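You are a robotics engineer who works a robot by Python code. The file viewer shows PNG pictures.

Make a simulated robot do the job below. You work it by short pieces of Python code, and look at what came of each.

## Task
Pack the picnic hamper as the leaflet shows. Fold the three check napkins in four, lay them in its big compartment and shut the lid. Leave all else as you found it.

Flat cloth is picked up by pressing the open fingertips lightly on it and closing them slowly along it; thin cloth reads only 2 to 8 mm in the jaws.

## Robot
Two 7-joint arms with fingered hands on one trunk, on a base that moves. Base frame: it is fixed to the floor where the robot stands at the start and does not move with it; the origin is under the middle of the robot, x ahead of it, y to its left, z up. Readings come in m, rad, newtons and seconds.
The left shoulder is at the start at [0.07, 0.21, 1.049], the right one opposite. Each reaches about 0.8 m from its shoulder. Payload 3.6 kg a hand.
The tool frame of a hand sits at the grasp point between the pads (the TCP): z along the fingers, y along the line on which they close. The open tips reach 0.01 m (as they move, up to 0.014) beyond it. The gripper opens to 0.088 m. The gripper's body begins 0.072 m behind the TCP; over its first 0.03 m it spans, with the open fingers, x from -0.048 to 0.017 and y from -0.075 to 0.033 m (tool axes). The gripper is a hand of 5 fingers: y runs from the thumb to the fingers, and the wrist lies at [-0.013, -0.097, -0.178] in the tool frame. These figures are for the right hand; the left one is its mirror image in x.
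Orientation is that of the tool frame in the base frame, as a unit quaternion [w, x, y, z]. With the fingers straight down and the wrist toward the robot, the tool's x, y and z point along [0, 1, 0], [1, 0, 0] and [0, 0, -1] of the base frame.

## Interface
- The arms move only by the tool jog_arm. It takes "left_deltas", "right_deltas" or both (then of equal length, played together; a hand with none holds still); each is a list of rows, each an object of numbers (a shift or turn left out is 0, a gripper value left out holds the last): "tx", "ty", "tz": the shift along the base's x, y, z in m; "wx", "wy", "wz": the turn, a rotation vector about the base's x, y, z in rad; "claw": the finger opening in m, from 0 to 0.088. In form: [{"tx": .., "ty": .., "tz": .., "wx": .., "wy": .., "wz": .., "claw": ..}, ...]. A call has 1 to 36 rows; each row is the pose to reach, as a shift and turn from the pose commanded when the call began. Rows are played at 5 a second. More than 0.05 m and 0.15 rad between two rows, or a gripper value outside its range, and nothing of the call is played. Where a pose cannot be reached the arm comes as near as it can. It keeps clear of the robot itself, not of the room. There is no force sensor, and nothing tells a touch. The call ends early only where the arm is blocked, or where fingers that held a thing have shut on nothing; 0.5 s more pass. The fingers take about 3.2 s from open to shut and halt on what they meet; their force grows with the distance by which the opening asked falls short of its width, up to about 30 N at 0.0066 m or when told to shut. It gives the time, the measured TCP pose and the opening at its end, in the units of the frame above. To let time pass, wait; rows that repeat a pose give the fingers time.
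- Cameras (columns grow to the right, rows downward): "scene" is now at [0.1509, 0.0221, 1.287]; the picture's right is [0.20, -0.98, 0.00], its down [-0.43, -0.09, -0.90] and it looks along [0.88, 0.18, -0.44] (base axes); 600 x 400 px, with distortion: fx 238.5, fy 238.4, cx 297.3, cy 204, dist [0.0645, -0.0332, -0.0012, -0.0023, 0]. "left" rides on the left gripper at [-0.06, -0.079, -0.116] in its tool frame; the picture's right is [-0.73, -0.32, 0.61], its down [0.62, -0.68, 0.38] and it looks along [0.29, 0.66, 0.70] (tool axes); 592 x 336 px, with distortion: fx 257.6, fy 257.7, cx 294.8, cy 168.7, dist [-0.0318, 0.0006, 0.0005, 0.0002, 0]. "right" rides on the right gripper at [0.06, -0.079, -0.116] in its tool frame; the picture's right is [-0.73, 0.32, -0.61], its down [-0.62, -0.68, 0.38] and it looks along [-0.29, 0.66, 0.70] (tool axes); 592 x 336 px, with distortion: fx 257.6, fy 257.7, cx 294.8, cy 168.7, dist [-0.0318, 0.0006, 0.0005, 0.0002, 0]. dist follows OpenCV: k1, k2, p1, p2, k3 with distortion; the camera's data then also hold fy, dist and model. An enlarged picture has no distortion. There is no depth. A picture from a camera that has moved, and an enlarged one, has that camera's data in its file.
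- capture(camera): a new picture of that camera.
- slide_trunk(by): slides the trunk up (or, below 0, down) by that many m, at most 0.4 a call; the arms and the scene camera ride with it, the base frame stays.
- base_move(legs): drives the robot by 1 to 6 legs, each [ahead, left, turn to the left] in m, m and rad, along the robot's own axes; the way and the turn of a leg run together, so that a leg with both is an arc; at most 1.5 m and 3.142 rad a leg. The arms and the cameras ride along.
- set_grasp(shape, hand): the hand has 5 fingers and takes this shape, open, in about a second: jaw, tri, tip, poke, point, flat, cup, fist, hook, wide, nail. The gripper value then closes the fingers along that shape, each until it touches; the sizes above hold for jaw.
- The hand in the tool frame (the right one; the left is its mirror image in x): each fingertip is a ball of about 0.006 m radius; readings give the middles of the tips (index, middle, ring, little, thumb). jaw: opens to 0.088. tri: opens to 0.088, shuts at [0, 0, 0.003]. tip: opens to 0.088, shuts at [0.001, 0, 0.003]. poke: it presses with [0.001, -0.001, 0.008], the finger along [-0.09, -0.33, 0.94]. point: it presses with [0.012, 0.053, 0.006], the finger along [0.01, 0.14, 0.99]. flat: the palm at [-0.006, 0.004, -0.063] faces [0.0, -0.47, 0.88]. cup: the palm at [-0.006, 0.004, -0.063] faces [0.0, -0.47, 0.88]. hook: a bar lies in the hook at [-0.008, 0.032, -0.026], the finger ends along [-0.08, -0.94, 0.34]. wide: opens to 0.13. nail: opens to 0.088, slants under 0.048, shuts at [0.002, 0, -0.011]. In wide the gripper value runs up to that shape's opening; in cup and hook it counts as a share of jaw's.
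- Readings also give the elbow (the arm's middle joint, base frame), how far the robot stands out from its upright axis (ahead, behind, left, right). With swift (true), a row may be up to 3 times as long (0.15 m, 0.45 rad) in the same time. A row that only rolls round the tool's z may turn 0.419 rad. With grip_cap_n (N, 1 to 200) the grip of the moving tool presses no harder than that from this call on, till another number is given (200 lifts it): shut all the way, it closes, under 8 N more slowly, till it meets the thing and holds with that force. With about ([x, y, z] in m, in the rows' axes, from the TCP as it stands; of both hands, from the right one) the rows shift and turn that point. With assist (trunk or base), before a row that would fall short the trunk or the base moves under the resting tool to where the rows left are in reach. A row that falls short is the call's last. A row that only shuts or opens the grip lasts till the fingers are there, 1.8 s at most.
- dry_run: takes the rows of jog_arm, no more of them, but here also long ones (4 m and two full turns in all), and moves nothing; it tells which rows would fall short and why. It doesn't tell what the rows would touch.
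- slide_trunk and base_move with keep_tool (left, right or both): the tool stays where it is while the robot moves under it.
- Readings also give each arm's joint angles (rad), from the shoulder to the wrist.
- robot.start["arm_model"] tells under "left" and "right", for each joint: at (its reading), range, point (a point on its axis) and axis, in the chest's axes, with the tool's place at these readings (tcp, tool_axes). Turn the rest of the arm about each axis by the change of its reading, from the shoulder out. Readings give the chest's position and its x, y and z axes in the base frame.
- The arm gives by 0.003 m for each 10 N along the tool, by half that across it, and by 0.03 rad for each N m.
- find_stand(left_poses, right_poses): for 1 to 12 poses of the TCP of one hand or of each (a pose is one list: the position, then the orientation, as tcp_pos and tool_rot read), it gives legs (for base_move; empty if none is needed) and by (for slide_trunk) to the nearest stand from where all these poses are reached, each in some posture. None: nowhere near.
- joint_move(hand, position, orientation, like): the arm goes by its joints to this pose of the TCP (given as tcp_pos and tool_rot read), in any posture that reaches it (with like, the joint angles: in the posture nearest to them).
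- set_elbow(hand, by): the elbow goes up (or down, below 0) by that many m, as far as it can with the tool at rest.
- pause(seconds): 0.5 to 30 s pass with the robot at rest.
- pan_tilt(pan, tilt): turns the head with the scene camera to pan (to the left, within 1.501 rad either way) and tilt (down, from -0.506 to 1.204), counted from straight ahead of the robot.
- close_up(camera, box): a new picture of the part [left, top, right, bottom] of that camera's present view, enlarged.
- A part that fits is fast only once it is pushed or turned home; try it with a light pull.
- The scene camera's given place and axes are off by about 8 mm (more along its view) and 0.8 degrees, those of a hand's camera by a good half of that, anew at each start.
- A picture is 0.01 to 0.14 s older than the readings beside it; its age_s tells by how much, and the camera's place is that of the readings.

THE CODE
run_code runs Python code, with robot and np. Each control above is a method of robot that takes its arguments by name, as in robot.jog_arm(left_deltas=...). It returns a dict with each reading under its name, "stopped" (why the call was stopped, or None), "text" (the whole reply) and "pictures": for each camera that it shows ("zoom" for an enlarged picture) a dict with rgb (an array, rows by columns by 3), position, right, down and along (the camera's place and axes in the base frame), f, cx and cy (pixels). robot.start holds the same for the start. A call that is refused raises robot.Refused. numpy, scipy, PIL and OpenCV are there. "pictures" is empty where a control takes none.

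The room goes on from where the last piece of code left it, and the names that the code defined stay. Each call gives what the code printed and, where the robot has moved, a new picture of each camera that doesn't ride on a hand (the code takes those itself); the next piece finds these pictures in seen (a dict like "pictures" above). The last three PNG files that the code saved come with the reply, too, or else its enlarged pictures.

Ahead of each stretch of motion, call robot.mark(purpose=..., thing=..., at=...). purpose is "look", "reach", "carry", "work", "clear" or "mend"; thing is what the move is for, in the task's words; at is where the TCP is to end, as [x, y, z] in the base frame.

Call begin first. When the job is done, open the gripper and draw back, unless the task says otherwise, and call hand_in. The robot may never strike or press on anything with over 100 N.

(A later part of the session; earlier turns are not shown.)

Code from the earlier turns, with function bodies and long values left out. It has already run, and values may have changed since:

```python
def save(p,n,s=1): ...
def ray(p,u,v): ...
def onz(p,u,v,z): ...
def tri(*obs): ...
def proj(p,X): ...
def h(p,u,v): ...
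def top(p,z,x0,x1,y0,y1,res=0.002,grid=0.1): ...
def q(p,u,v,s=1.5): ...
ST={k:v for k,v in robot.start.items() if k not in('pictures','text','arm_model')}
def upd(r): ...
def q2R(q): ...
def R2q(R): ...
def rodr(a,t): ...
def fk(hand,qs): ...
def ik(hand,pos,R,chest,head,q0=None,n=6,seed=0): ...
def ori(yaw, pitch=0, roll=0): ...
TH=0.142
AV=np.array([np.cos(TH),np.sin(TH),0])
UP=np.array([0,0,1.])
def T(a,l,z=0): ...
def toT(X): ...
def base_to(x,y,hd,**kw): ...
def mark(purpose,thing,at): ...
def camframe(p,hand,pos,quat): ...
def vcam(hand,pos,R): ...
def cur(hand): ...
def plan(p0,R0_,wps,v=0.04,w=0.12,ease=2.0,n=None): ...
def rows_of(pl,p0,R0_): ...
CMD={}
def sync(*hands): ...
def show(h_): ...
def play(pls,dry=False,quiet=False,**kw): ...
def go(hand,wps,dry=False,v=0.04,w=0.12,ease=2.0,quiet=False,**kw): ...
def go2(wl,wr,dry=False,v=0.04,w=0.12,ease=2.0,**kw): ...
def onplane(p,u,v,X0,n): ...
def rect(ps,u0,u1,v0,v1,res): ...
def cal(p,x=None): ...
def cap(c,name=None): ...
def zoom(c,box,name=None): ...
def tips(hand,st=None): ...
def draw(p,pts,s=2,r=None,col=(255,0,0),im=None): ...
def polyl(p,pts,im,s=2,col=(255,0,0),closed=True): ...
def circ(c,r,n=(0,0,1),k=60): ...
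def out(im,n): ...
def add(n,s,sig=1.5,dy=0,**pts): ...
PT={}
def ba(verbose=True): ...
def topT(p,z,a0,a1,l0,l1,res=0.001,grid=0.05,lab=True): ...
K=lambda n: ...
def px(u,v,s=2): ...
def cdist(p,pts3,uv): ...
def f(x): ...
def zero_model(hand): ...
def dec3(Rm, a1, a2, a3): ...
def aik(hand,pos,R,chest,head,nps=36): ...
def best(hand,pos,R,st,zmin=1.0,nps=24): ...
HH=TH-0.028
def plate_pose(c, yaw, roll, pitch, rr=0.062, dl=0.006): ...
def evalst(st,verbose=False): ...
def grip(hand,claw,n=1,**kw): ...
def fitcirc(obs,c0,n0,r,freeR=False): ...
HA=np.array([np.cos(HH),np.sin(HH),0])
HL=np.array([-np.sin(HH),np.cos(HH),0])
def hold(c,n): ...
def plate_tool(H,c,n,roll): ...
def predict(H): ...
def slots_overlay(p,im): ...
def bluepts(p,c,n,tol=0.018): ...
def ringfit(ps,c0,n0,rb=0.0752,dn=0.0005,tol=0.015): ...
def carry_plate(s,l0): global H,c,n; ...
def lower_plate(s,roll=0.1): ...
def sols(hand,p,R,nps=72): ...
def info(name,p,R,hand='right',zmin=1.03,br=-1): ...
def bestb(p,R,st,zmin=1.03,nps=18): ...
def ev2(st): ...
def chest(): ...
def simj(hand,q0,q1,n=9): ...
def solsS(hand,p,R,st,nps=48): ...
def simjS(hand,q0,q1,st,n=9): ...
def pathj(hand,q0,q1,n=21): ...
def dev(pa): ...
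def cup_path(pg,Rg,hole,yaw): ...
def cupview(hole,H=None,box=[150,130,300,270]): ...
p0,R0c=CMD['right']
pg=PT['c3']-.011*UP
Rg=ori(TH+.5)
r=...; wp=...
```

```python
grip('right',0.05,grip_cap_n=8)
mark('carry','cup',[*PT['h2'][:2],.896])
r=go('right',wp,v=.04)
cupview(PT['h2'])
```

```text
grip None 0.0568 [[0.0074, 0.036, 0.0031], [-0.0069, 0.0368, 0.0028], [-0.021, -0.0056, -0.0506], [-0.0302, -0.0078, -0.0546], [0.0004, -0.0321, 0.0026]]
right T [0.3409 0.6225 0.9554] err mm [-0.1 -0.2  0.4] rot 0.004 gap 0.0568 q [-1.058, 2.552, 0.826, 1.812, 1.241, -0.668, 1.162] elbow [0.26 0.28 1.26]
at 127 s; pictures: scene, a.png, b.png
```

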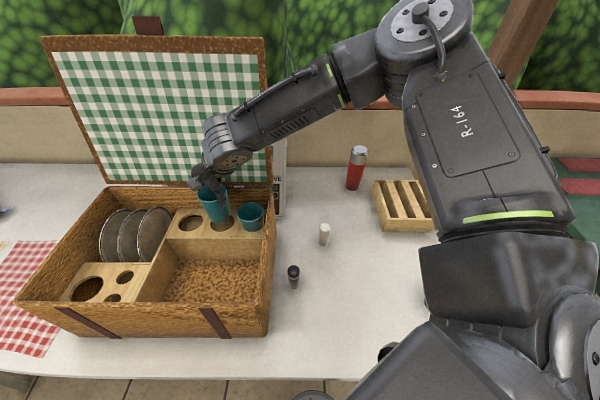

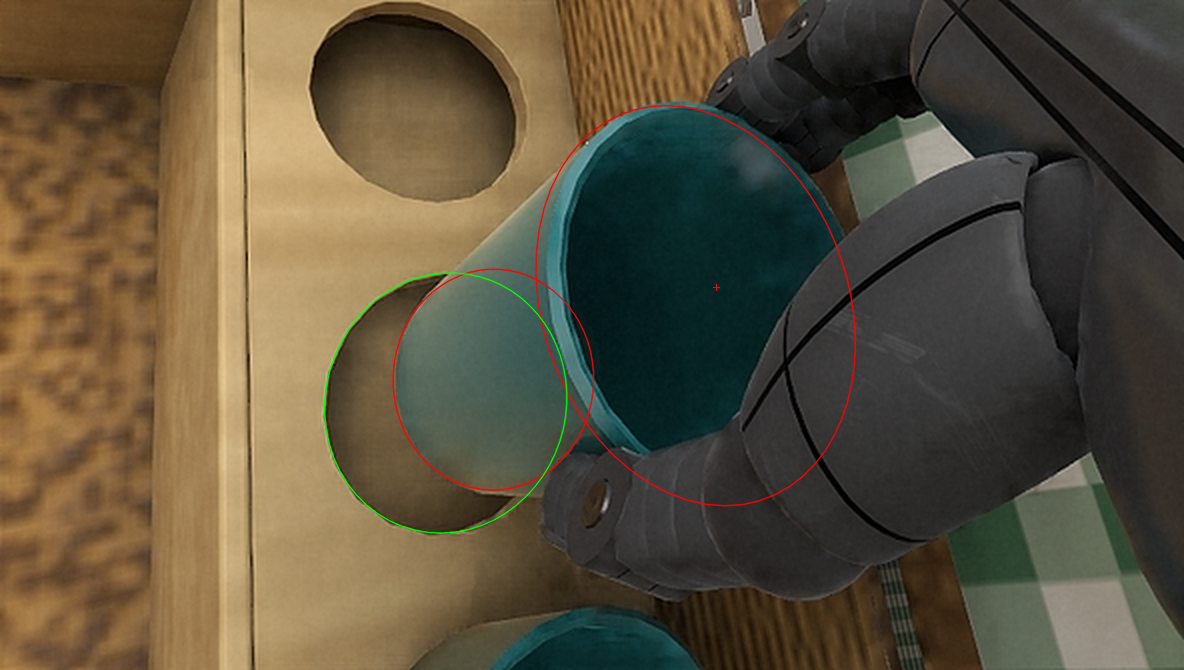

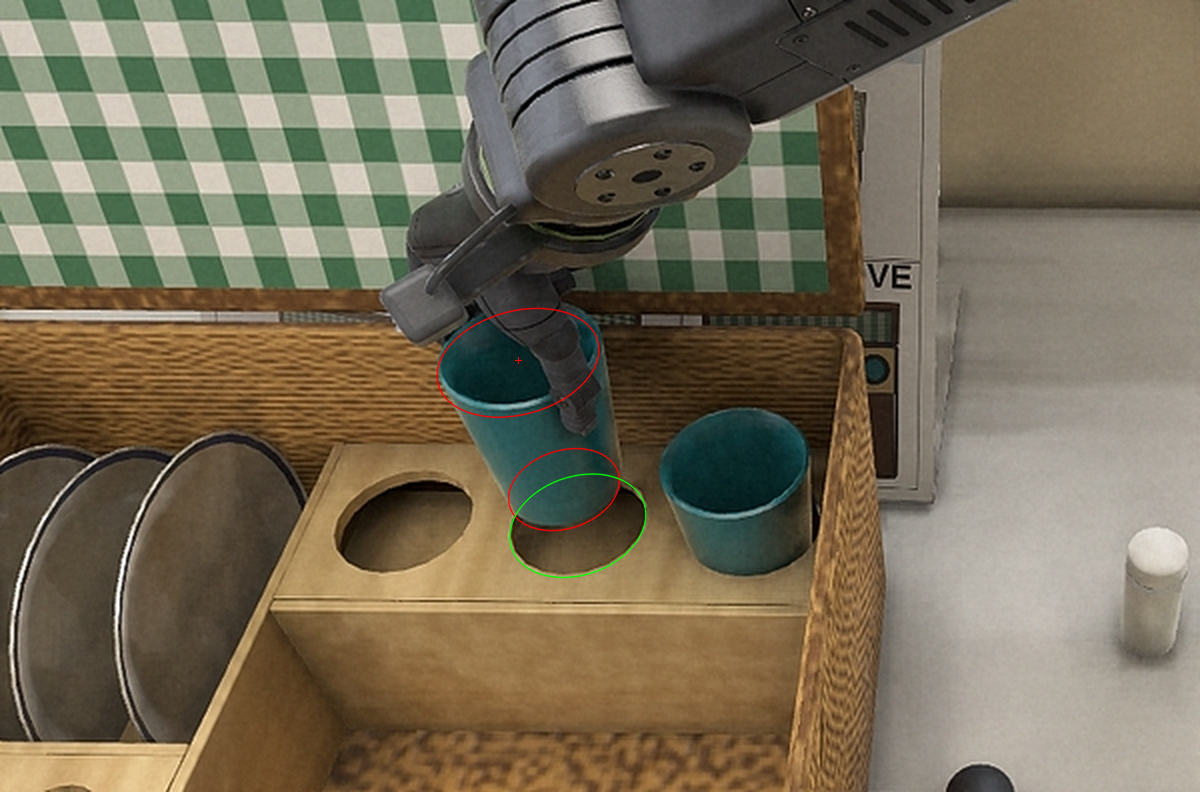

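```python
p0,R0c=CMD['right']
r=go('right',[(np.array([p0[0],p0[1],.896])-.002*HA,R0c)],v=.018)
if not r['stopped']:
    mark('clear','cup',T(.27,.55,1.02));grip('right',0.069)
    p=zoom('right',[140,130,380,336]);im=draw(p,[PT['h2']]);polyl(p,circ([*PT['h2'][:2],.904],.0322),im);out(im,'a.png')
    p0,R0c=CMD['right']
    r=go('right',[(p0+.06*UP,R0c,.069,.03),(T(.29,.52,1.0),R0c,.084)])
    save(zoom('scene',[150,130,300,270]),'b.png',2)
for st in[(-.3,.4,-.1,1.15),(-.33,.4,0,1.15),(-.36,.4,0.2,1.15),(-.4,.4,0.3,1.15),(-.36,.5,0,1.15),(-.42,.45,.38,1.15)]:
    print(st)
    for y in(0,.5):
      for dz in(-.011,.19):
        o=[x for x in solsS('right',PT['c1']+dz*UP,ori(TH+y),st) if x[1][5]<-.3 and x[1][4]>0.3 and x[2][2]>.95]
        print('  ',y,dz,[(round(float(x[0]),2),x[1].round(1).tolist(),toT(x[2]).round(2).tolist()) for x in o[:2]])
```

```text
right T [0.3403 0.6216 0.9135] err mm [ 1.4 -1.  17.5] rot 0.004 gap 0.0571 q [-1.15, 2.566, 0.81, 1.799, 1.089, -0.637, 1.274] elbow [0.27 0.29 1.24]
grip None 0.0694 [[0.0069, 0.0397, 0.0036], [-0.007, 0.0401, 0.0028], [-0.0206, -0.0071, -0.0466], [-0.0307, -0.0066, -0.0534], [-0.0004, -0.0419, 0.0023]]
right T [0.2911 0.5189 1.0179] err mm [ 1.2 -0.9 17.9] rot 0.005 gap 0.0847 q [-0.723, 2.21, 0.745, 2.231, 1.292, -0.826, 1.1] elbow [0.23 0.16 1.28]
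(-0.3, 0.4, -0.1, 1.15)
   0 -0.011 [(0.47, [1.5, 1.2, -1.9, 2.0, 0.6, -0.8, 1.2], [-0.13, -0.1, 1.12]), (0.47, [1.2, 1.2, -1.6, 2.0, 0.7, -0.9, 1.1], [-0.15, -0.1, 1.09])]
   0 0.19 [(0.37, [-0.6, 2.1, 0.6, 2.1, 1.4, -0.8, 1.0], [-0.17, -0.08, 1.28]), (0.37, [-0.7, 2.0, 0.7, 2.1, 1.3, -1.0, 1.0], [-0.16, -0.09, 1.25])]
   0.5 -0.011 [(0.6, [1.3, 1.2, -1.7, 1.9, 1.2, -0.6, 0.3], [-0.15, -0.11, 1.1]), (0.6, [1.0, 1.2, -1.3, 1.9, 1.1, -0.7, 0.2], [-0.16, -0.1, 1.08])]
   0.5 0.19 [(0.5, [-0.6, 2.0, 0.6, 2.0, 1.8, -0.7, 0.1], [-0.17, -0.1, 1.26]), (0.47, [2.1, 1.3, -2.0, 2.0, 1.6, -0.9, 0.2], [-0.17, -0.11, 1.2])]
(-0.33, 0.4, 0, 1.15)
   0 -0.011 [(0.51, [1.5, 1.2, -2.0, 2.0, 0.7, -0.8, 1.2], [-0.13, -0.09, 1.13]), (0.51, [1.2, 1.3, -1.7, 2.0, 0.7, -0.9, 1.1], [-0.15, -0.09, 1.11])]
   0 0.19 [(0.41, [-0.4, 2.1, 0.4, 2.1, 1.4, -0.8, 1.0], [-0.17, -0.07, 1.29]), (0.41, [-0.5, 2.0, 0.5, 2.1, 1.3, -0.9, 0.9], [-0.17, -0.09, 1.26])]
   0.5 -0.011 [(0.64, [1.3, 1.3, -1.7, 1.9, 1.2, -0.6, 0.2], [-0.15, -0.1, 1.12]), (0.64, [1.0, 1.3, -1.3, 1.9, 1.2, -0.7, 0.2], [-0.16, -0.1, 1.09])]
   0.5 0.19 [(0.54, [-0.5, 2.0, 0.4, 2.0, 1.9, -0.7, 0.1], [-0.18, -0.09, 1.26]), (0.54, [-0.6, 1.9, 0.6, 2.0, 1.8, -0.8, 0.1], [-0.18, -0.1, 1.23])]
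(-0.36, 0.4, 0.2, 1.15)
   0 -0.011 [(0.49, [1.5, 1.5, -1.9, 2.0, 0.7, -0.8, 1.2], [-0.14, -0.08, 1.13]), (0.49, [0.3, 1.5, -0.7, 2.0, 0.7, -0.8, 1.1], [-0.16, -0.08, 1.1])]
   0 0.19 [(0.39, [0.1, 2.1, -0.2, 2.1, 1.4, -0.7, 0.9], [-0.18, -0.05, 1.3]), (0.39, [0.1, 2.0, -0.2, 2.1, 1.4, -0.8, 0.9], [-0.18, -0.07, 1.27])]
   0.5 -0.011 [(0.63, [0.3, 1.5, -0.7, 1.9, 1.3, -0.6, 0.1], [-0.16, -0.09, 1.12]), (0.63, [-0.1, 1.4, -0.2, 1.9, 1.2, -0.7, 0.1], [-0.17, -0.09, 1.09])]
   0.5 0.19 [(0.53, [0.1, 2.0, -0.3, 2.0, 2.0, -0.6, -0.0], [-0.18, -0.07, 1.28]), (0.53, [0.2, 1.9, -0.3, 2.0, 1.9, -0.8, 0.0], [-0.18, -0.08, 1.25])]
(-0.4, 0.4, 0.3, 1.15)
   0 -0.011 [(0.59, [-0.2, 1.5, -0.2, 1.9, 0.8, -0.8, 1.0], [-0.16, -0.07, 1.12]), (0.58, [-0.3, 1.4, -0.0, 1.9, 0.8, -0.8, 0.9], [-0.17, -0.07, 1.09])]
   0 0.19 [(0.49, [0.2, 2.0, -0.3, 2.0, 1.4, -0.8, 0.8], [-0.19, -0.05, 1.28]), (0.49, [0.3, 1.9, -0.4, 2.0, 1.4, -0.9, 0.8], [-0.19, -0.06, 1.25])]
   0.5 -0.011 [(0.71, [-0.4, 1.3, 0.1, 1.8, 1.3, -0.7, -0.0], [-0.18, -0.07, 1.08]), (0.71, [-0.4, 1.4, 0.1, 1.8, 1.4, -0.6, 0.0], [-0.17, -0.07, 1.1])]
   0.5 0.19 [(0.61, [0.3, 2.0, -0.4, 1.9, 1.9, -0.7, -0.1], [-0.19, -0.06, 1.26]), (0.59, [0.4, 1.9, -0.5, 1.9, 1.8, -0.8, -0.0], [-0.19, -0.07, 1.23])]
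(-0.36, 0.5, 0, 1.15)
   0 -0.011 [(0.73, [1.1, 1.3, -1.4, 1.7, 1.0, -0.7, 0.7], [-0.2, -0.0, 1.1]), (0.68, [1.4, 1.3, -1.9, 1.7, 1.0, -0.6, 0.7], [-0.19, -0.0, 1.13])]
   0 0.19 [(0.58, [-0.5, 1.9, 0.4, 1.8, 1.6, -0.8, 0.5], [-0.22, 0.0, 1.24]), (0.55, [-0.4, 2.0, 0.2, 1.8, 1.6, -0.7, 0.5], [-0.21, 0.01, 1.27])]
   0.5 -0.011 [(0.82, [1.2, 1.3, -1.6, 1.5, 1.8, -0.6, -0.4], [-0.19, 0.0, 1.11]), (0.73, [0.9, 1.3, -1.2, 1.5, 1.6, -0.7, -0.4], [-0.2, 0.0, 1.09])]
   0.5 0.19 [(0.61, [-0.5, 2.0, 0.4, 1.6, 2.2, -0.8, -0.4], [-0.21, 0.01, 1.25]), (0.52, [-0.4, 2.0, 0.2, 1.6, 2.3, -0.7, -0.5], [-0.2, 0.02, 1.27])]
(-0.42, 0.45, 0.38, 1.15)
   0 -0.011 [(0.72, [-0.2, 1.8, -0.6, 1.8, 0.7, -0.3, 1.4], [-0.13, 0.01, 1.21]), (0.72, [0.1, 1.8, -0.8, 1.8, 0.8, -0.4, 1.2], [-0.15, 0.0, 1.19])]
   0 0.19 [(0.55, [0.7, 2.0, -0.8, 1.9, 1.5, -0.9, 0.6], [-0.21, -0.01, 1.24]), (0.53, [0.5, 2.0, -0.7, 1.9, 1.6, -0.8, 0.6], [-0.21, 0.0, 1.27])]
   0.5 -0.011 [(0.88, [1.1, 1.7, -1.6, 1.6, 1.9, -0.4, -0.4], [-0.17, -0.01, 1.15]), (0.78, [0.3, 1.7, -1.0, 1.6, 2.1, -0.3, -0.5], [-0.16, -0.0, 1.17])]
   0.5 0.19 [(0.59, [0.6, 2.0, -0.7, 1.7, 2.1, -0.8, -0.4], [-0.2, -0.0, 1.25]), (0.55, [0.7, 1.9, -0.8, 1.7, 2.0, -0.9, -0.3], [-0.21, -0.01, 1.22])]
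at 132 s; pictures: scene, a.png, b.png
```

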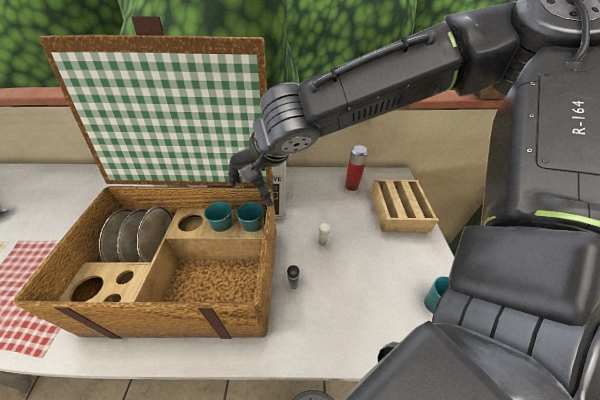

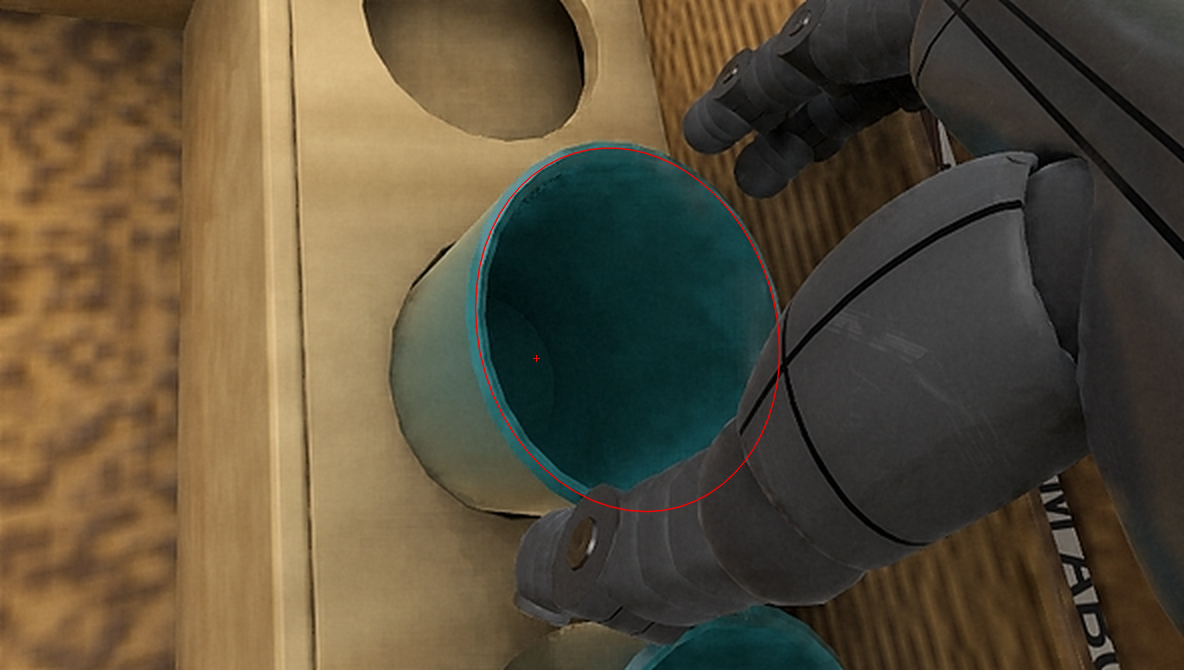

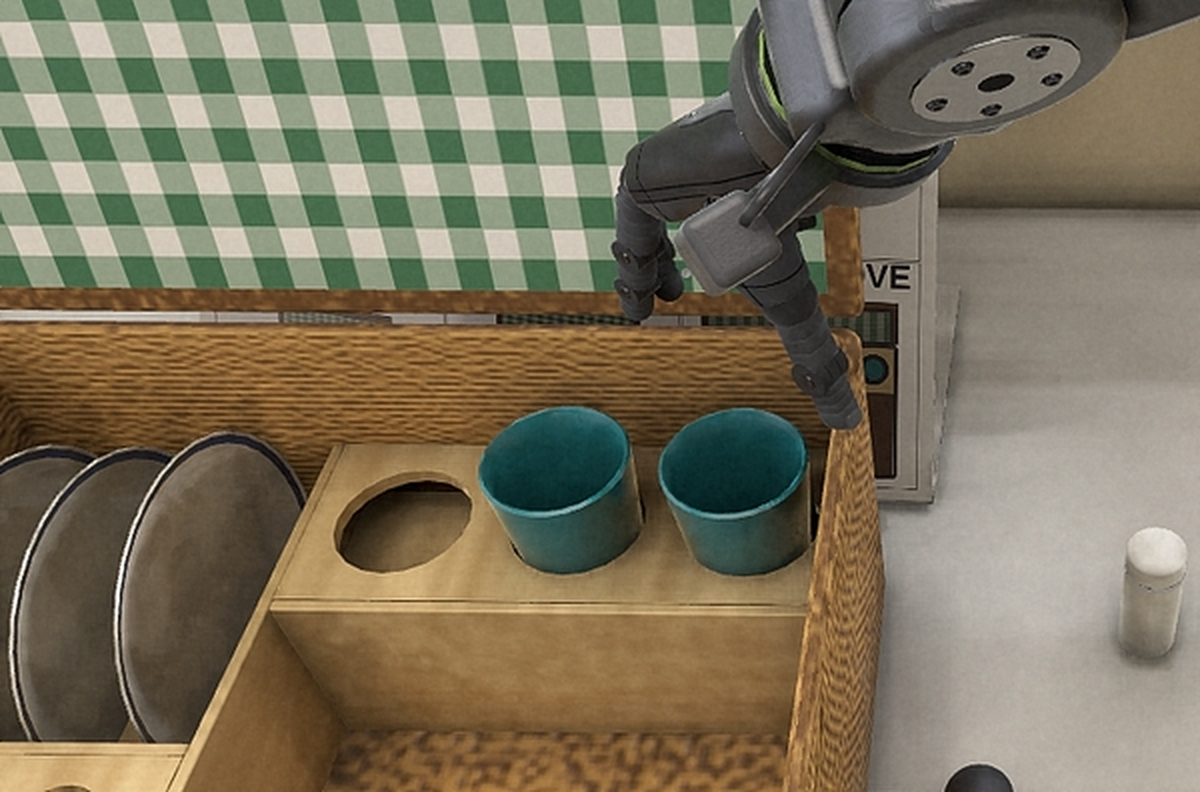

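```python
_play=play
def play(pls,dry=False,quiet=False,**kw):
    r=_play(pls,dry=dry,quiet=quiet,**kw)
    if not dry:
        r['short']=False
        for h_ in pls:
            e=np.linalg.norm(cur(h_)[0]-CMD[h_][0])
            if e>0.005: print('!! short by',round(e,4),h_);r['short']=True
        r['ok']=not r['stopped'] and not r['short']
    return r
def stand(a,l,hd,**kw):
    g=T(a,l);r=base_to(g[0],g[1],TH+hd,**kw);sync();return r
def jmove(hand,p,R,like):
    r=upd(robot.joint_move(hand=hand,position=[float(v) for v in p],orientation=R2q(R),like=[float(v) for v in like]));print('jmove',r['stopped']);CMD[hand]=(np.array(p),R);show(hand);return r
pg=PT['c1'].copy();pg[2]=.821
mark('reach','cup',pg)
stand(-.32,.40,-.1);upd(robot.pan_tilt(pan=0.0,tilt=0.85));show('right')
pj,Rj=pg+.08*UP,ori(TH+.35)
for x in sols('right',pj,Rj,48):
    if x[1][5]<0 and x[1][4]>0 and x[0]>.35 and x[1][2]<-.8:
        pa=pathj('right',ST['right_joint angles'],x[1]);print(round(x[0],2),x[1].round(2),'maxl',pa[:,:5,1].max().round(3),'minz',pa[:,:5,2].min().round(3),'dev',dev(pa).round(3),'el',pa[-1,5].round(2))
p=zoom('scene',[330,170,520,330],'S14');im=draw(p,[PT['c1']]);polyl(p,circ([*PT['c1'][:2],.833],.0322),im);polyl(p,circ([*PT['c1'][:2],.75],.0245),im);out(im,'a.png')
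p=cap('right','R14');im=draw(p,[PT['c1']]);polyl(p,circ([*PT['c1'][:2],.833],.0322),im);polyl(p,circ([*PT['c1'][:2],.75],.0245),im);out(im,'b.png')
```

```text
base None [0.3059, 0.2029, 0.057] [-0.3194  0.4022]
right T [0.1344 0.1793 1.0177] err mm [-1.  -0.2  0.4] rot 0.0 gap 0.0847 q [-0.723, 2.21, 0.745, 2.229, 1.293, -0.826, 1.098] elbow [-0.14 -0.06  1.28]
0.53 [ 1.52  1.23 -1.75  1.98  1.19 -0.78  0.46] maxl 0.223 minz 0.901 dev 0.169 el [-0.17 -0.11  1.14]
0.53 [ 1.2   1.23 -1.36  1.98  1.16 -0.88  0.41] maxl 0.223 minz 0.901 dev 0.165 el [-0.17 -0.1   1.11]
0.47 [ 1.81  1.2  -2.09  1.98  1.21 -0.67  0.53] maxl 0.223 minz 0.899 dev 0.167 el [-0.16 -0.1   1.17]
0.43 [ 0.91  1.19 -1.02  1.98  1.13 -0.98  0.35] maxl 0.223 minz 0.901 dev 0.161 el [-0.18 -0.1   1.08]
at 136 s; pictures: scene, a.png, b.png
```

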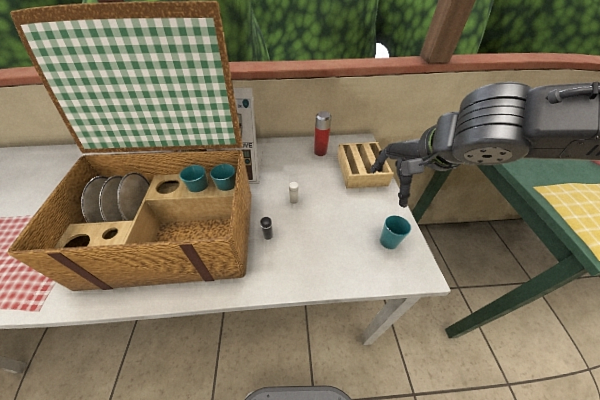

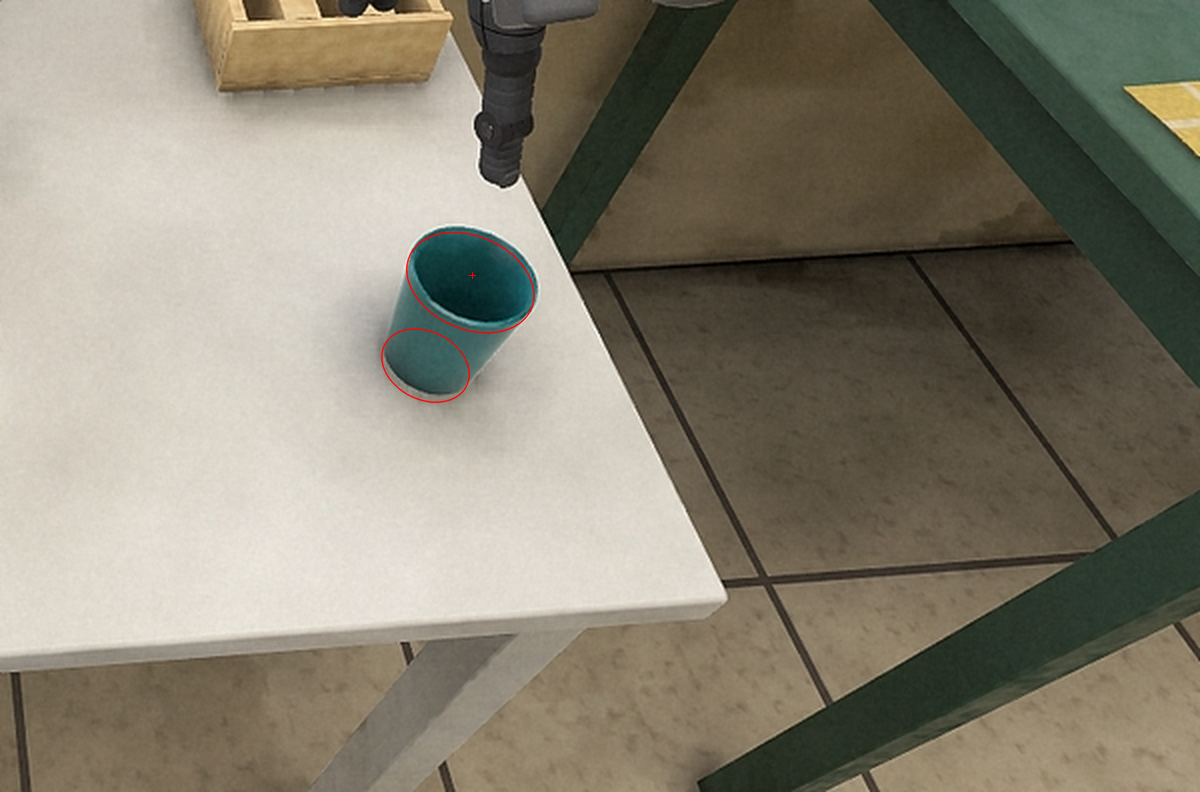

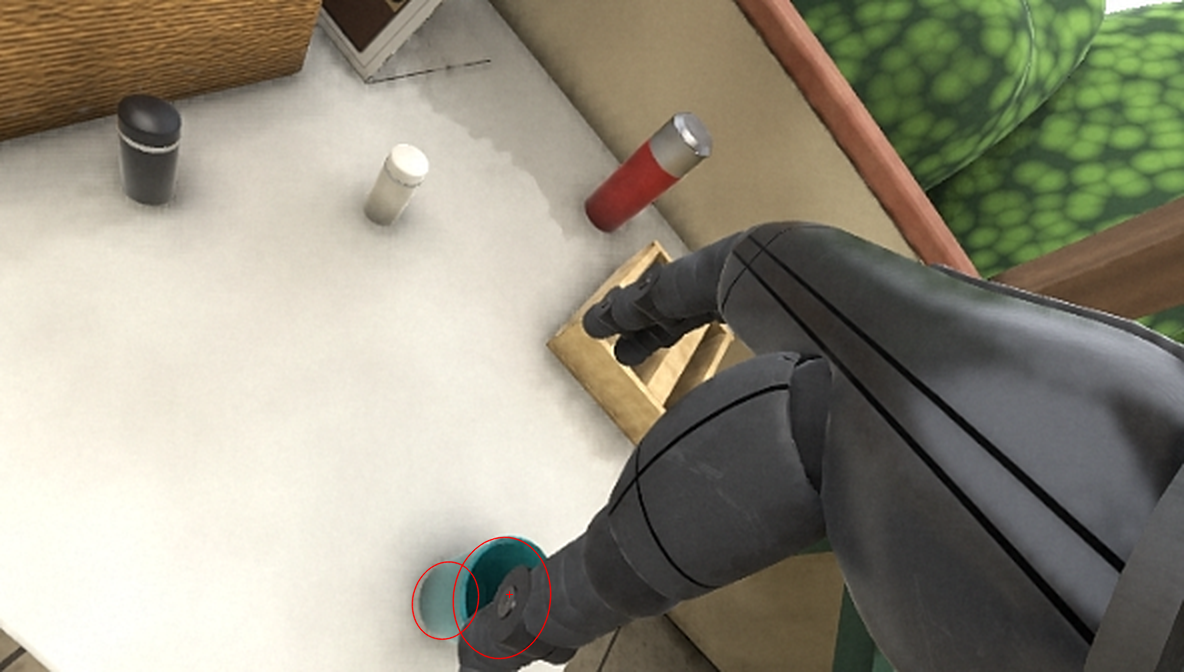

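```python
zoom('right',[40,30,240,130],'R14a');zoom('right',[270,40,380,130],'R14b');zoom('scene',[240,160,330,250],'S14a');zoom('scene',[290,100,360,165],'S14b')
c1=onz(K('S14'),*px(473,277),.833);print(toT(c1),toT(onz(K('S3d'),*px(1032,513),.833)))
pg=c1.copy();pg[2]=.821;pj=pg+.08*UP
r=jmove('right',pj,Rj,[1.52,1.23,-1.75,1.98,1.19,-0.78,0.46])
p=cap('right','R15');im=draw(p,[c1]);polyl(p,circ(c1,.0322),im);polyl(p,circ([*c1[:2],.75],.0245),im);out(im,'a.png')
for nm,fn in(('R14a','b.png'),('S14a','c.png')):
    p=K(nm);im=draw(p,[PT['pep'],PT['salt']])
    for k in('pep','salt'):
        polyl(p,circ([*PT[k][:2],.75],.0135),im);polyl(p,circ([*PT[k][:2],.812],.014),im)
    out(im,fn)
```

```text
[0.1624 0.0924 0.833 ] [0.1631 0.0916 0.833 ]
jmove None
right T [0.1627 0.0915 0.901 ] err mm [ 0.4 -0.8  0. ] rot 0.005 gap 0.0847 q [1.461, 1.241, -1.67, 1.97, 1.204, -0.787, 0.428] elbow [-0.17 -0.1   1.13]
at 139 s; pictures: scene, a.png, b.png, c.png
```

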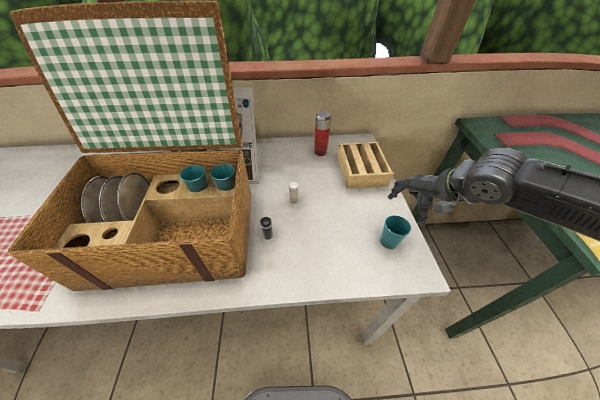

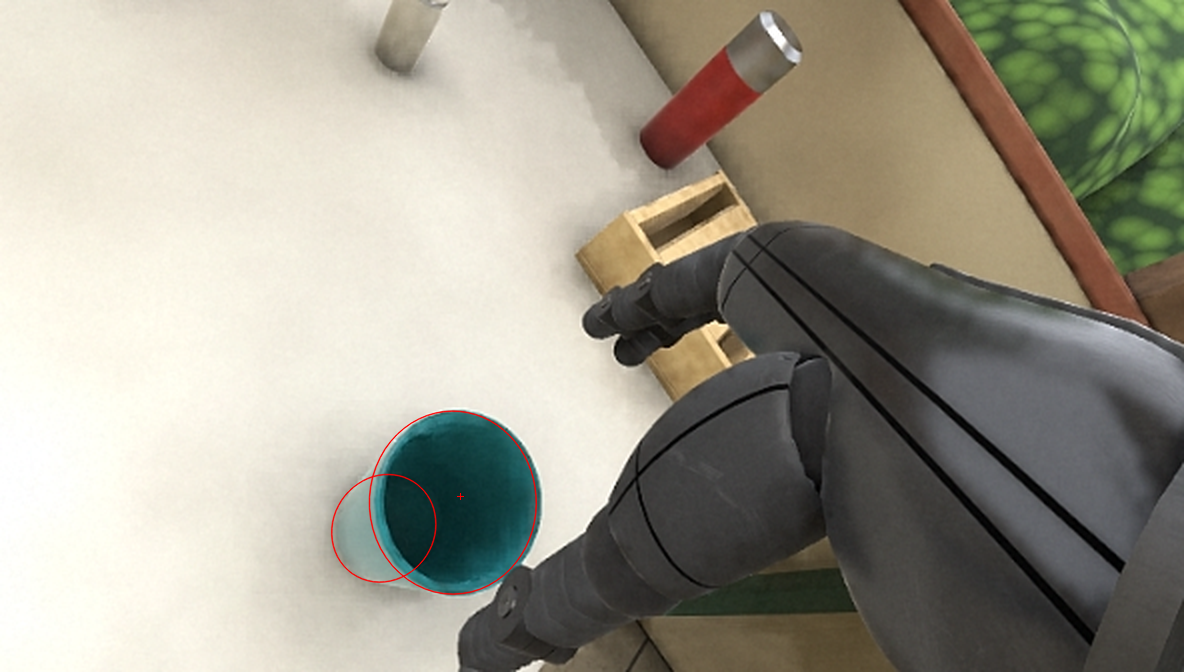

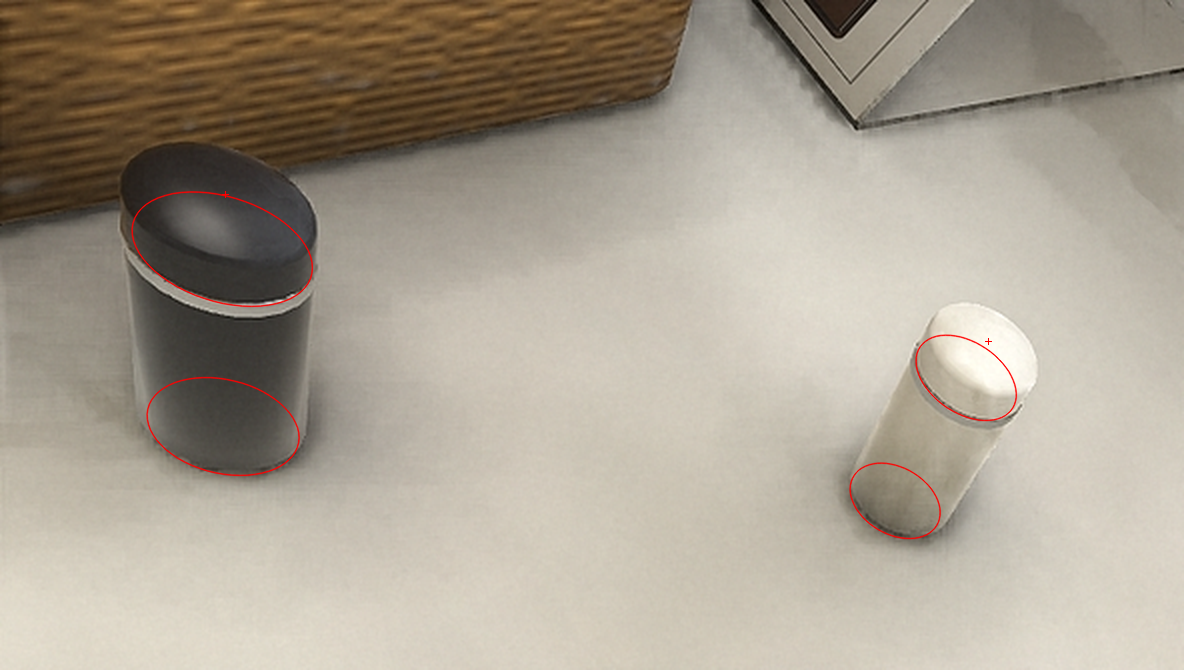

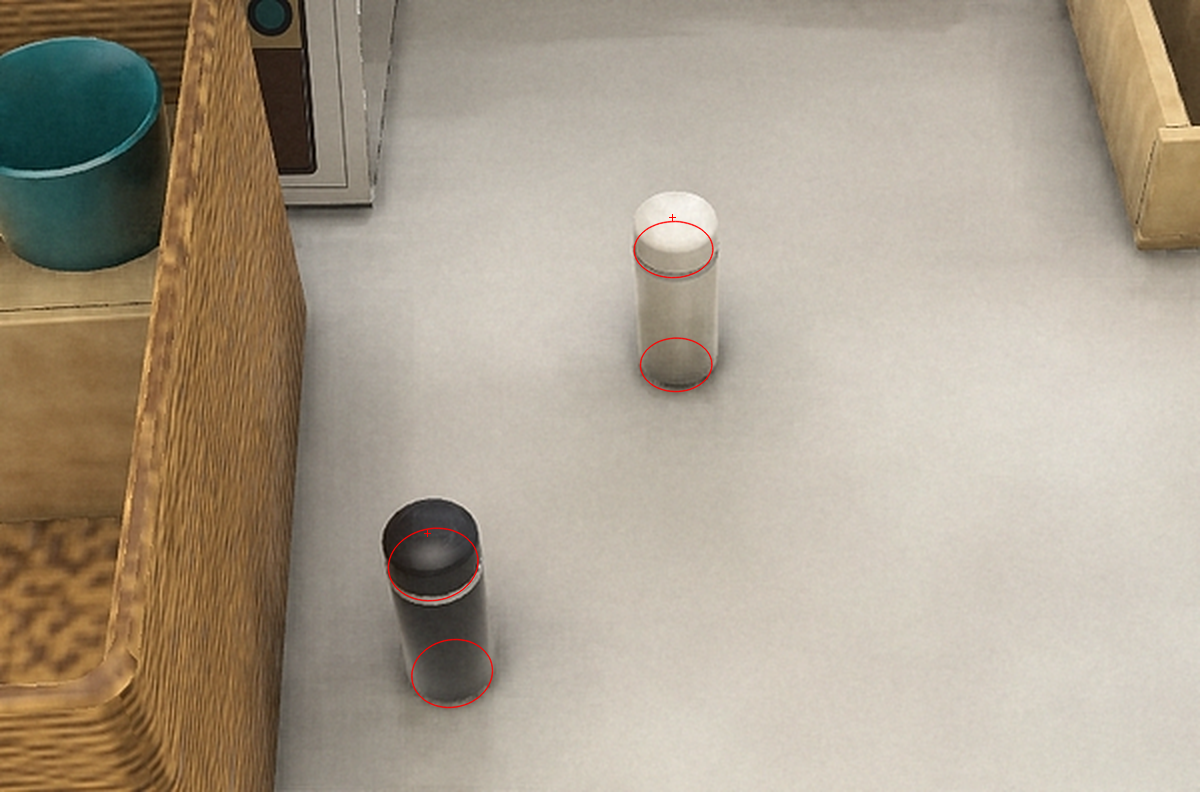

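```python
pg=pg+.0015*AV
r=go('right',[(pg,Rj,.084)],v=.025)
if r['ok']:
    grip('right',0.05,grip_cap_n=8)
    if .052<ST['right_finger_gap']<.064:
        mark('carry','cup',[*PT['h1'][:2],.896])
        r=go('right',[(pg+.05*UP,Rj),(T(.17,.17,.98),ori(TH+.45)),(T(.18,.25,1.04),ori(TH+.5))])
        stand(-.24,.60,.2);upd(robot.pan_tilt(pan=-0.1,tilt=0.85));show('right')
        Rp=ori(HH+.9);top=np.array([*PT['h1'][:2],0])-.001*HA
        wp=[(top-.01*HA-.02*HL+1.02*UP,Rp),(top+.99*UP,Rp),(top+.955*UP,Rp)]
        r=go('right',wp+[(top+.895*UP,Rp)],dry=True)
```

```text
right T [0.1636 0.092  0.8211] err mm [-0.3 -0.4  0.1] rot 0.005 gap 0.0847 q [1.286, 1.173, -1.709, 1.868, 1.025, -0.621, 0.508] elbow [-0.16 -0.1   1.1 ]
grip None 0.0632 [[0.007, 0.0331, 0.0036], [-0.007, 0.0336, 0.003], [-0.0212, -0.0052, -0.0515], [-0.0306, -0.0058, -0.0572], [0.0006, -0.0369, 0.0024]]
right T [0.1802 0.2498 1.0401] err mm [ 0.2 -0.2  0.1] rot 0.005 gap 0.0615 q [1.716, 0.853, -1.52, 1.983, 1.365, -1.131, 0.618] elbow [-0.07 -0.05  1.18]
base None [0.3549, 0.4084, 0.339] [-0.2418  0.5986]
right T [0.2815 0.5929 1.04  ] err mm [-0.3  0.   0.1] rot 0.0 gap 0.0615 q [1.717, 0.852, -1.522, 1.981, 1.365, -1.134, 0.614] elbow [0.13 0.24 1.18]
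dry 9 rows: every row is in reach
right fingertips at the last pose, as now bent (base frame): [[0.929, 0.627, 0.891], [0.941, 0.621, 0.892], [0.933, 0.58, 0.95], [0.941, 0.575, 0.954], [0.898, 0.564, 0.892]]
at 149 s; pictures: scene
```

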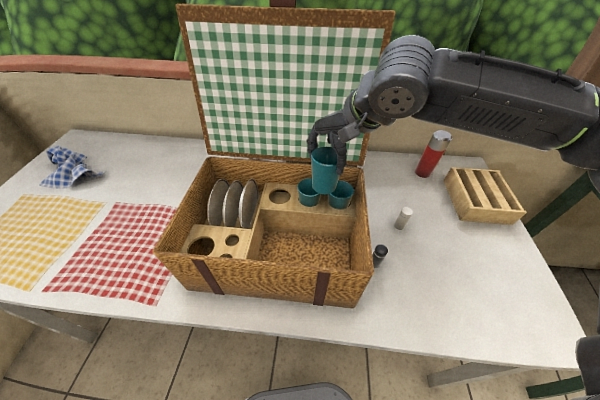

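```python
zoom('scene',[170,200,290,280],'S16a')
r=go('right',wp,v=.035)
cupview(PT['h1'],box=[190,110,370,240])
p=K('S16a');im=draw(p,[PT['sb'],PT['fh'],PT['wj'],PT['we'],PT['tj']]);polyl(p,circ(PT['sb'],.016),im);polyl(p,circ(PT['fh'],.029),im);polyl(p,circ(PT['sb']-.0505*HA,.016),im);out(im,'c.png')
```

```text
right T [0.3417 0.7046 0.9547] err mm [-0.5  0.4 -0.3] rot 0.004 gap 0.0615 q [1.562, 0.464, -1.6, 1.525, 1.276, -0.944, 0.489] elbow [0.17 0.35 1.14]
at 151 s; pictures: scene, a.png, b.png, c.png
```

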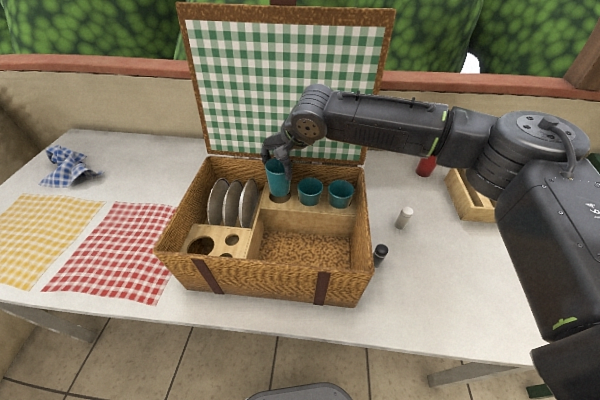

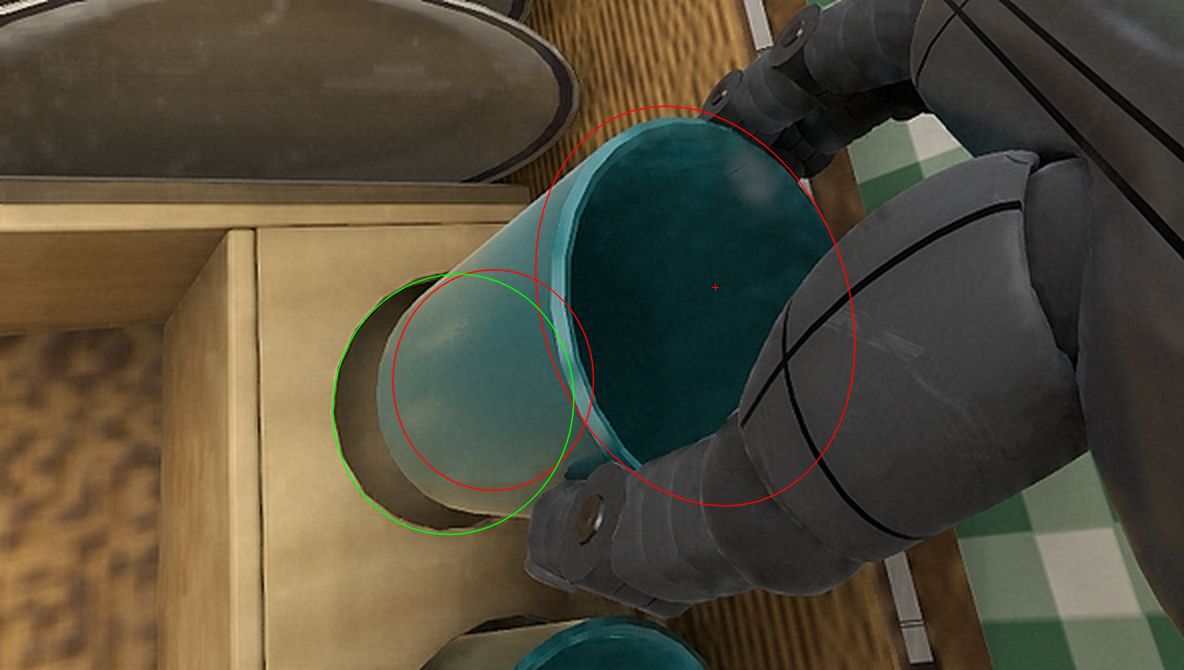

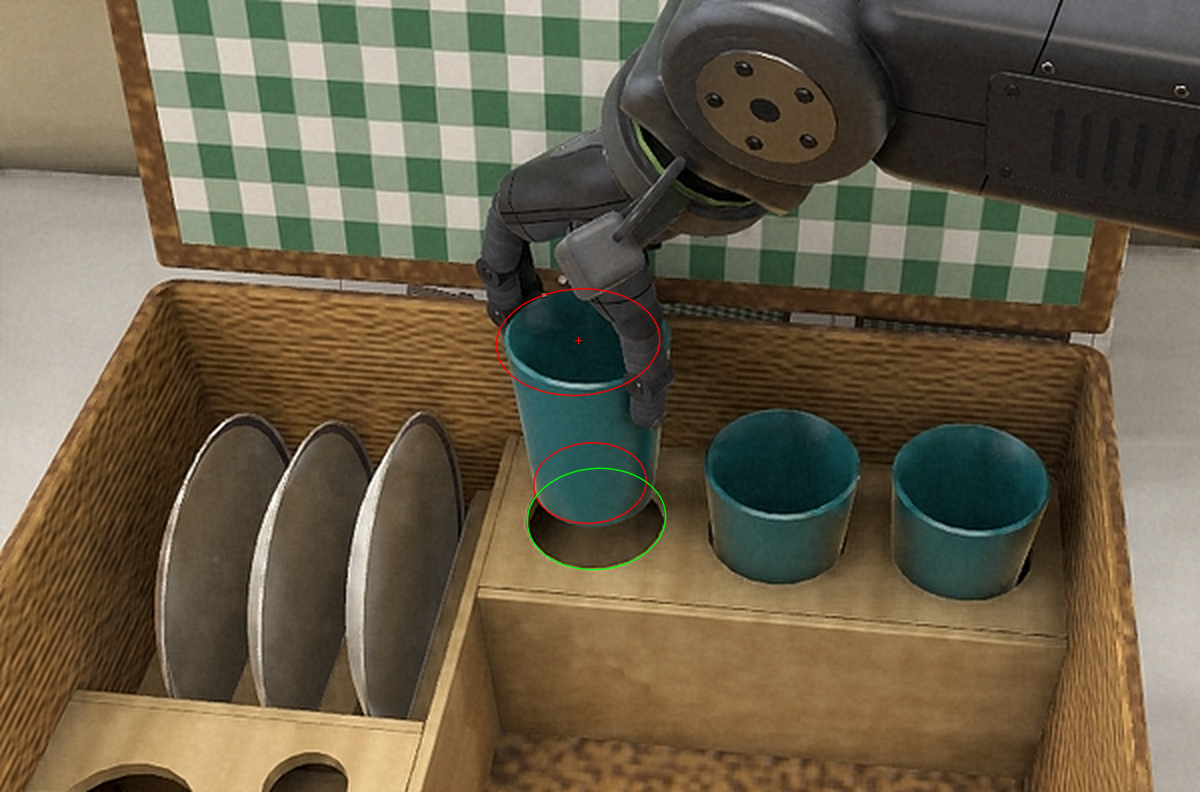

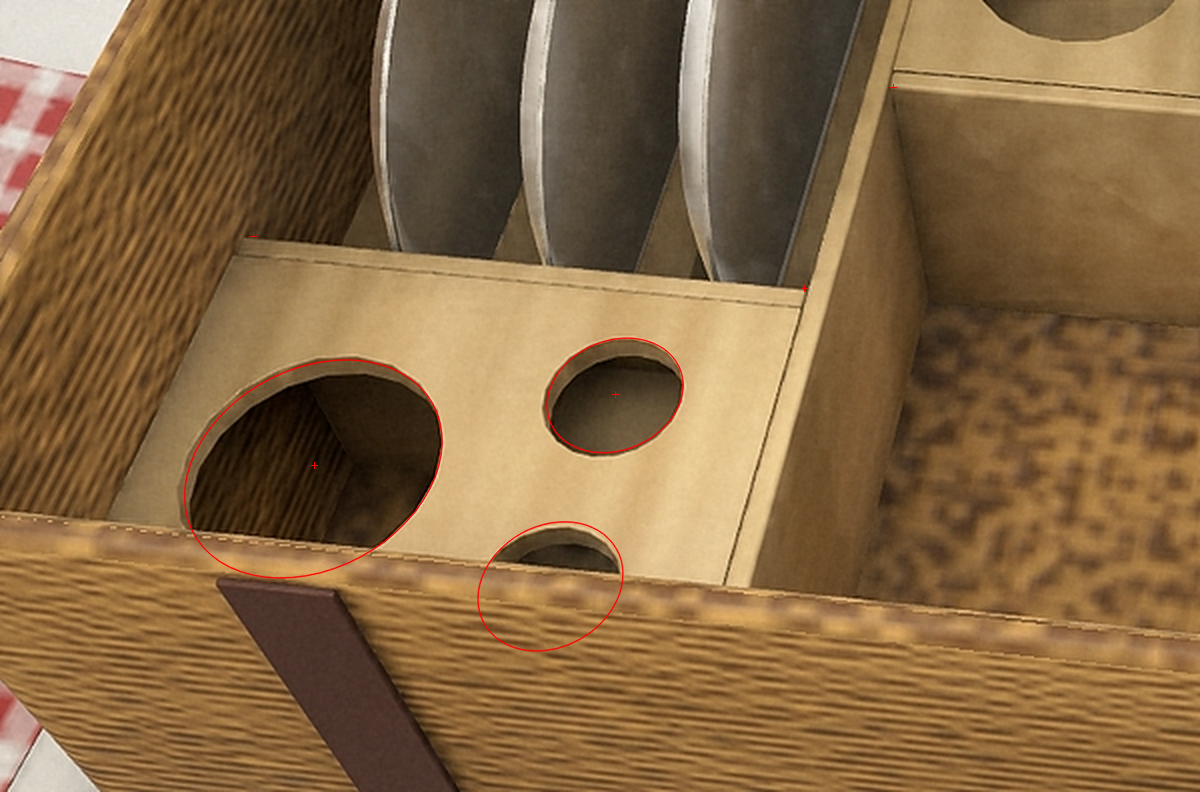

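```python
p0,R0c=CMD['right'];p1=p0+.0015*HA+.004*HL
r=go('right',[(np.array([p1[0],p1[1],.935]),R0c),(np.array([p1[0],p1[1],.896])-.001*HA,R0c)],v=.018)
if r['ok']:
    mark('clear','cup',T(.27,.55,1.02));grip('right',0.07)
    p=zoom('right',[140,130,380,336]);im=draw(p,[PT['h1']]);polyl(p,circ([*PT['h1'][:2],.904],.0322),im);out(im,'a.png')
    p0,R0c=CMD['right']
    pg=np.array([*PT['pep'][:2],.815]);Rg=ori(TH+.7)
    wp=[(p0+.06*UP,R0c,.07,.03),(T(.29,.57,.99),R0c,.05),(T(.225,.45,.97),Rg,.05),(pg+.075*UP,Rg,.05)]
    r=go('right',wp+[(pg,Rg)],dry=True)
    if 'every row' in r['text']:
        mark('reach','pepper',pg);r=go('right',wp)
        p=zoom('right',[100,150,330,336],'R17');im=draw(p,[PT['pep']]);polyl(p,circ([*PT['pep'][:2],.7515],.0148),im);polyl(p,circ([*PT['pep'][:2],.812],.015),im);out(im,'b.png')
```

```text
right T [0.3426 0.7081 0.8962] err mm [-0.1 -0.1  0.2] rot 0.004 gap 0.0619 q [1.456, 0.44, -1.632, 1.484, 1.175, -0.86, 0.51] elbow [0.17 0.36 1.11]
grip None 0.0711 [[0.0076, 0.0401, 0.0034], [-0.0079, 0.0404, 0.0027], [-0.0206, -0.0053, -0.0491], [-0.0308, -0.0059, -0.0534], [-0.0001, -0.0412, 0.0039]]
dry 16 rows: every row is in reach
right fingertips at the last pose, as now bent (base frame): [[0.855, 0.349, 0.812], [0.866, 0.339, 0.812], [0.845, 0.295, 0.864], [0.852, 0.288, 0.869], [0.806, 0.283, 0.812]]
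right T [0.2185 0.4361 0.8903] err mm [-0.2 -0.7  0.3] rot 0.004 gap 0.05 q [1.363, 1.428, -1.662, 2.293, 1.023, -0.785, 0.548] elbow [-0.01  0.13  1.13]
at 157 s; pictures: scene, a.png, b.png
```

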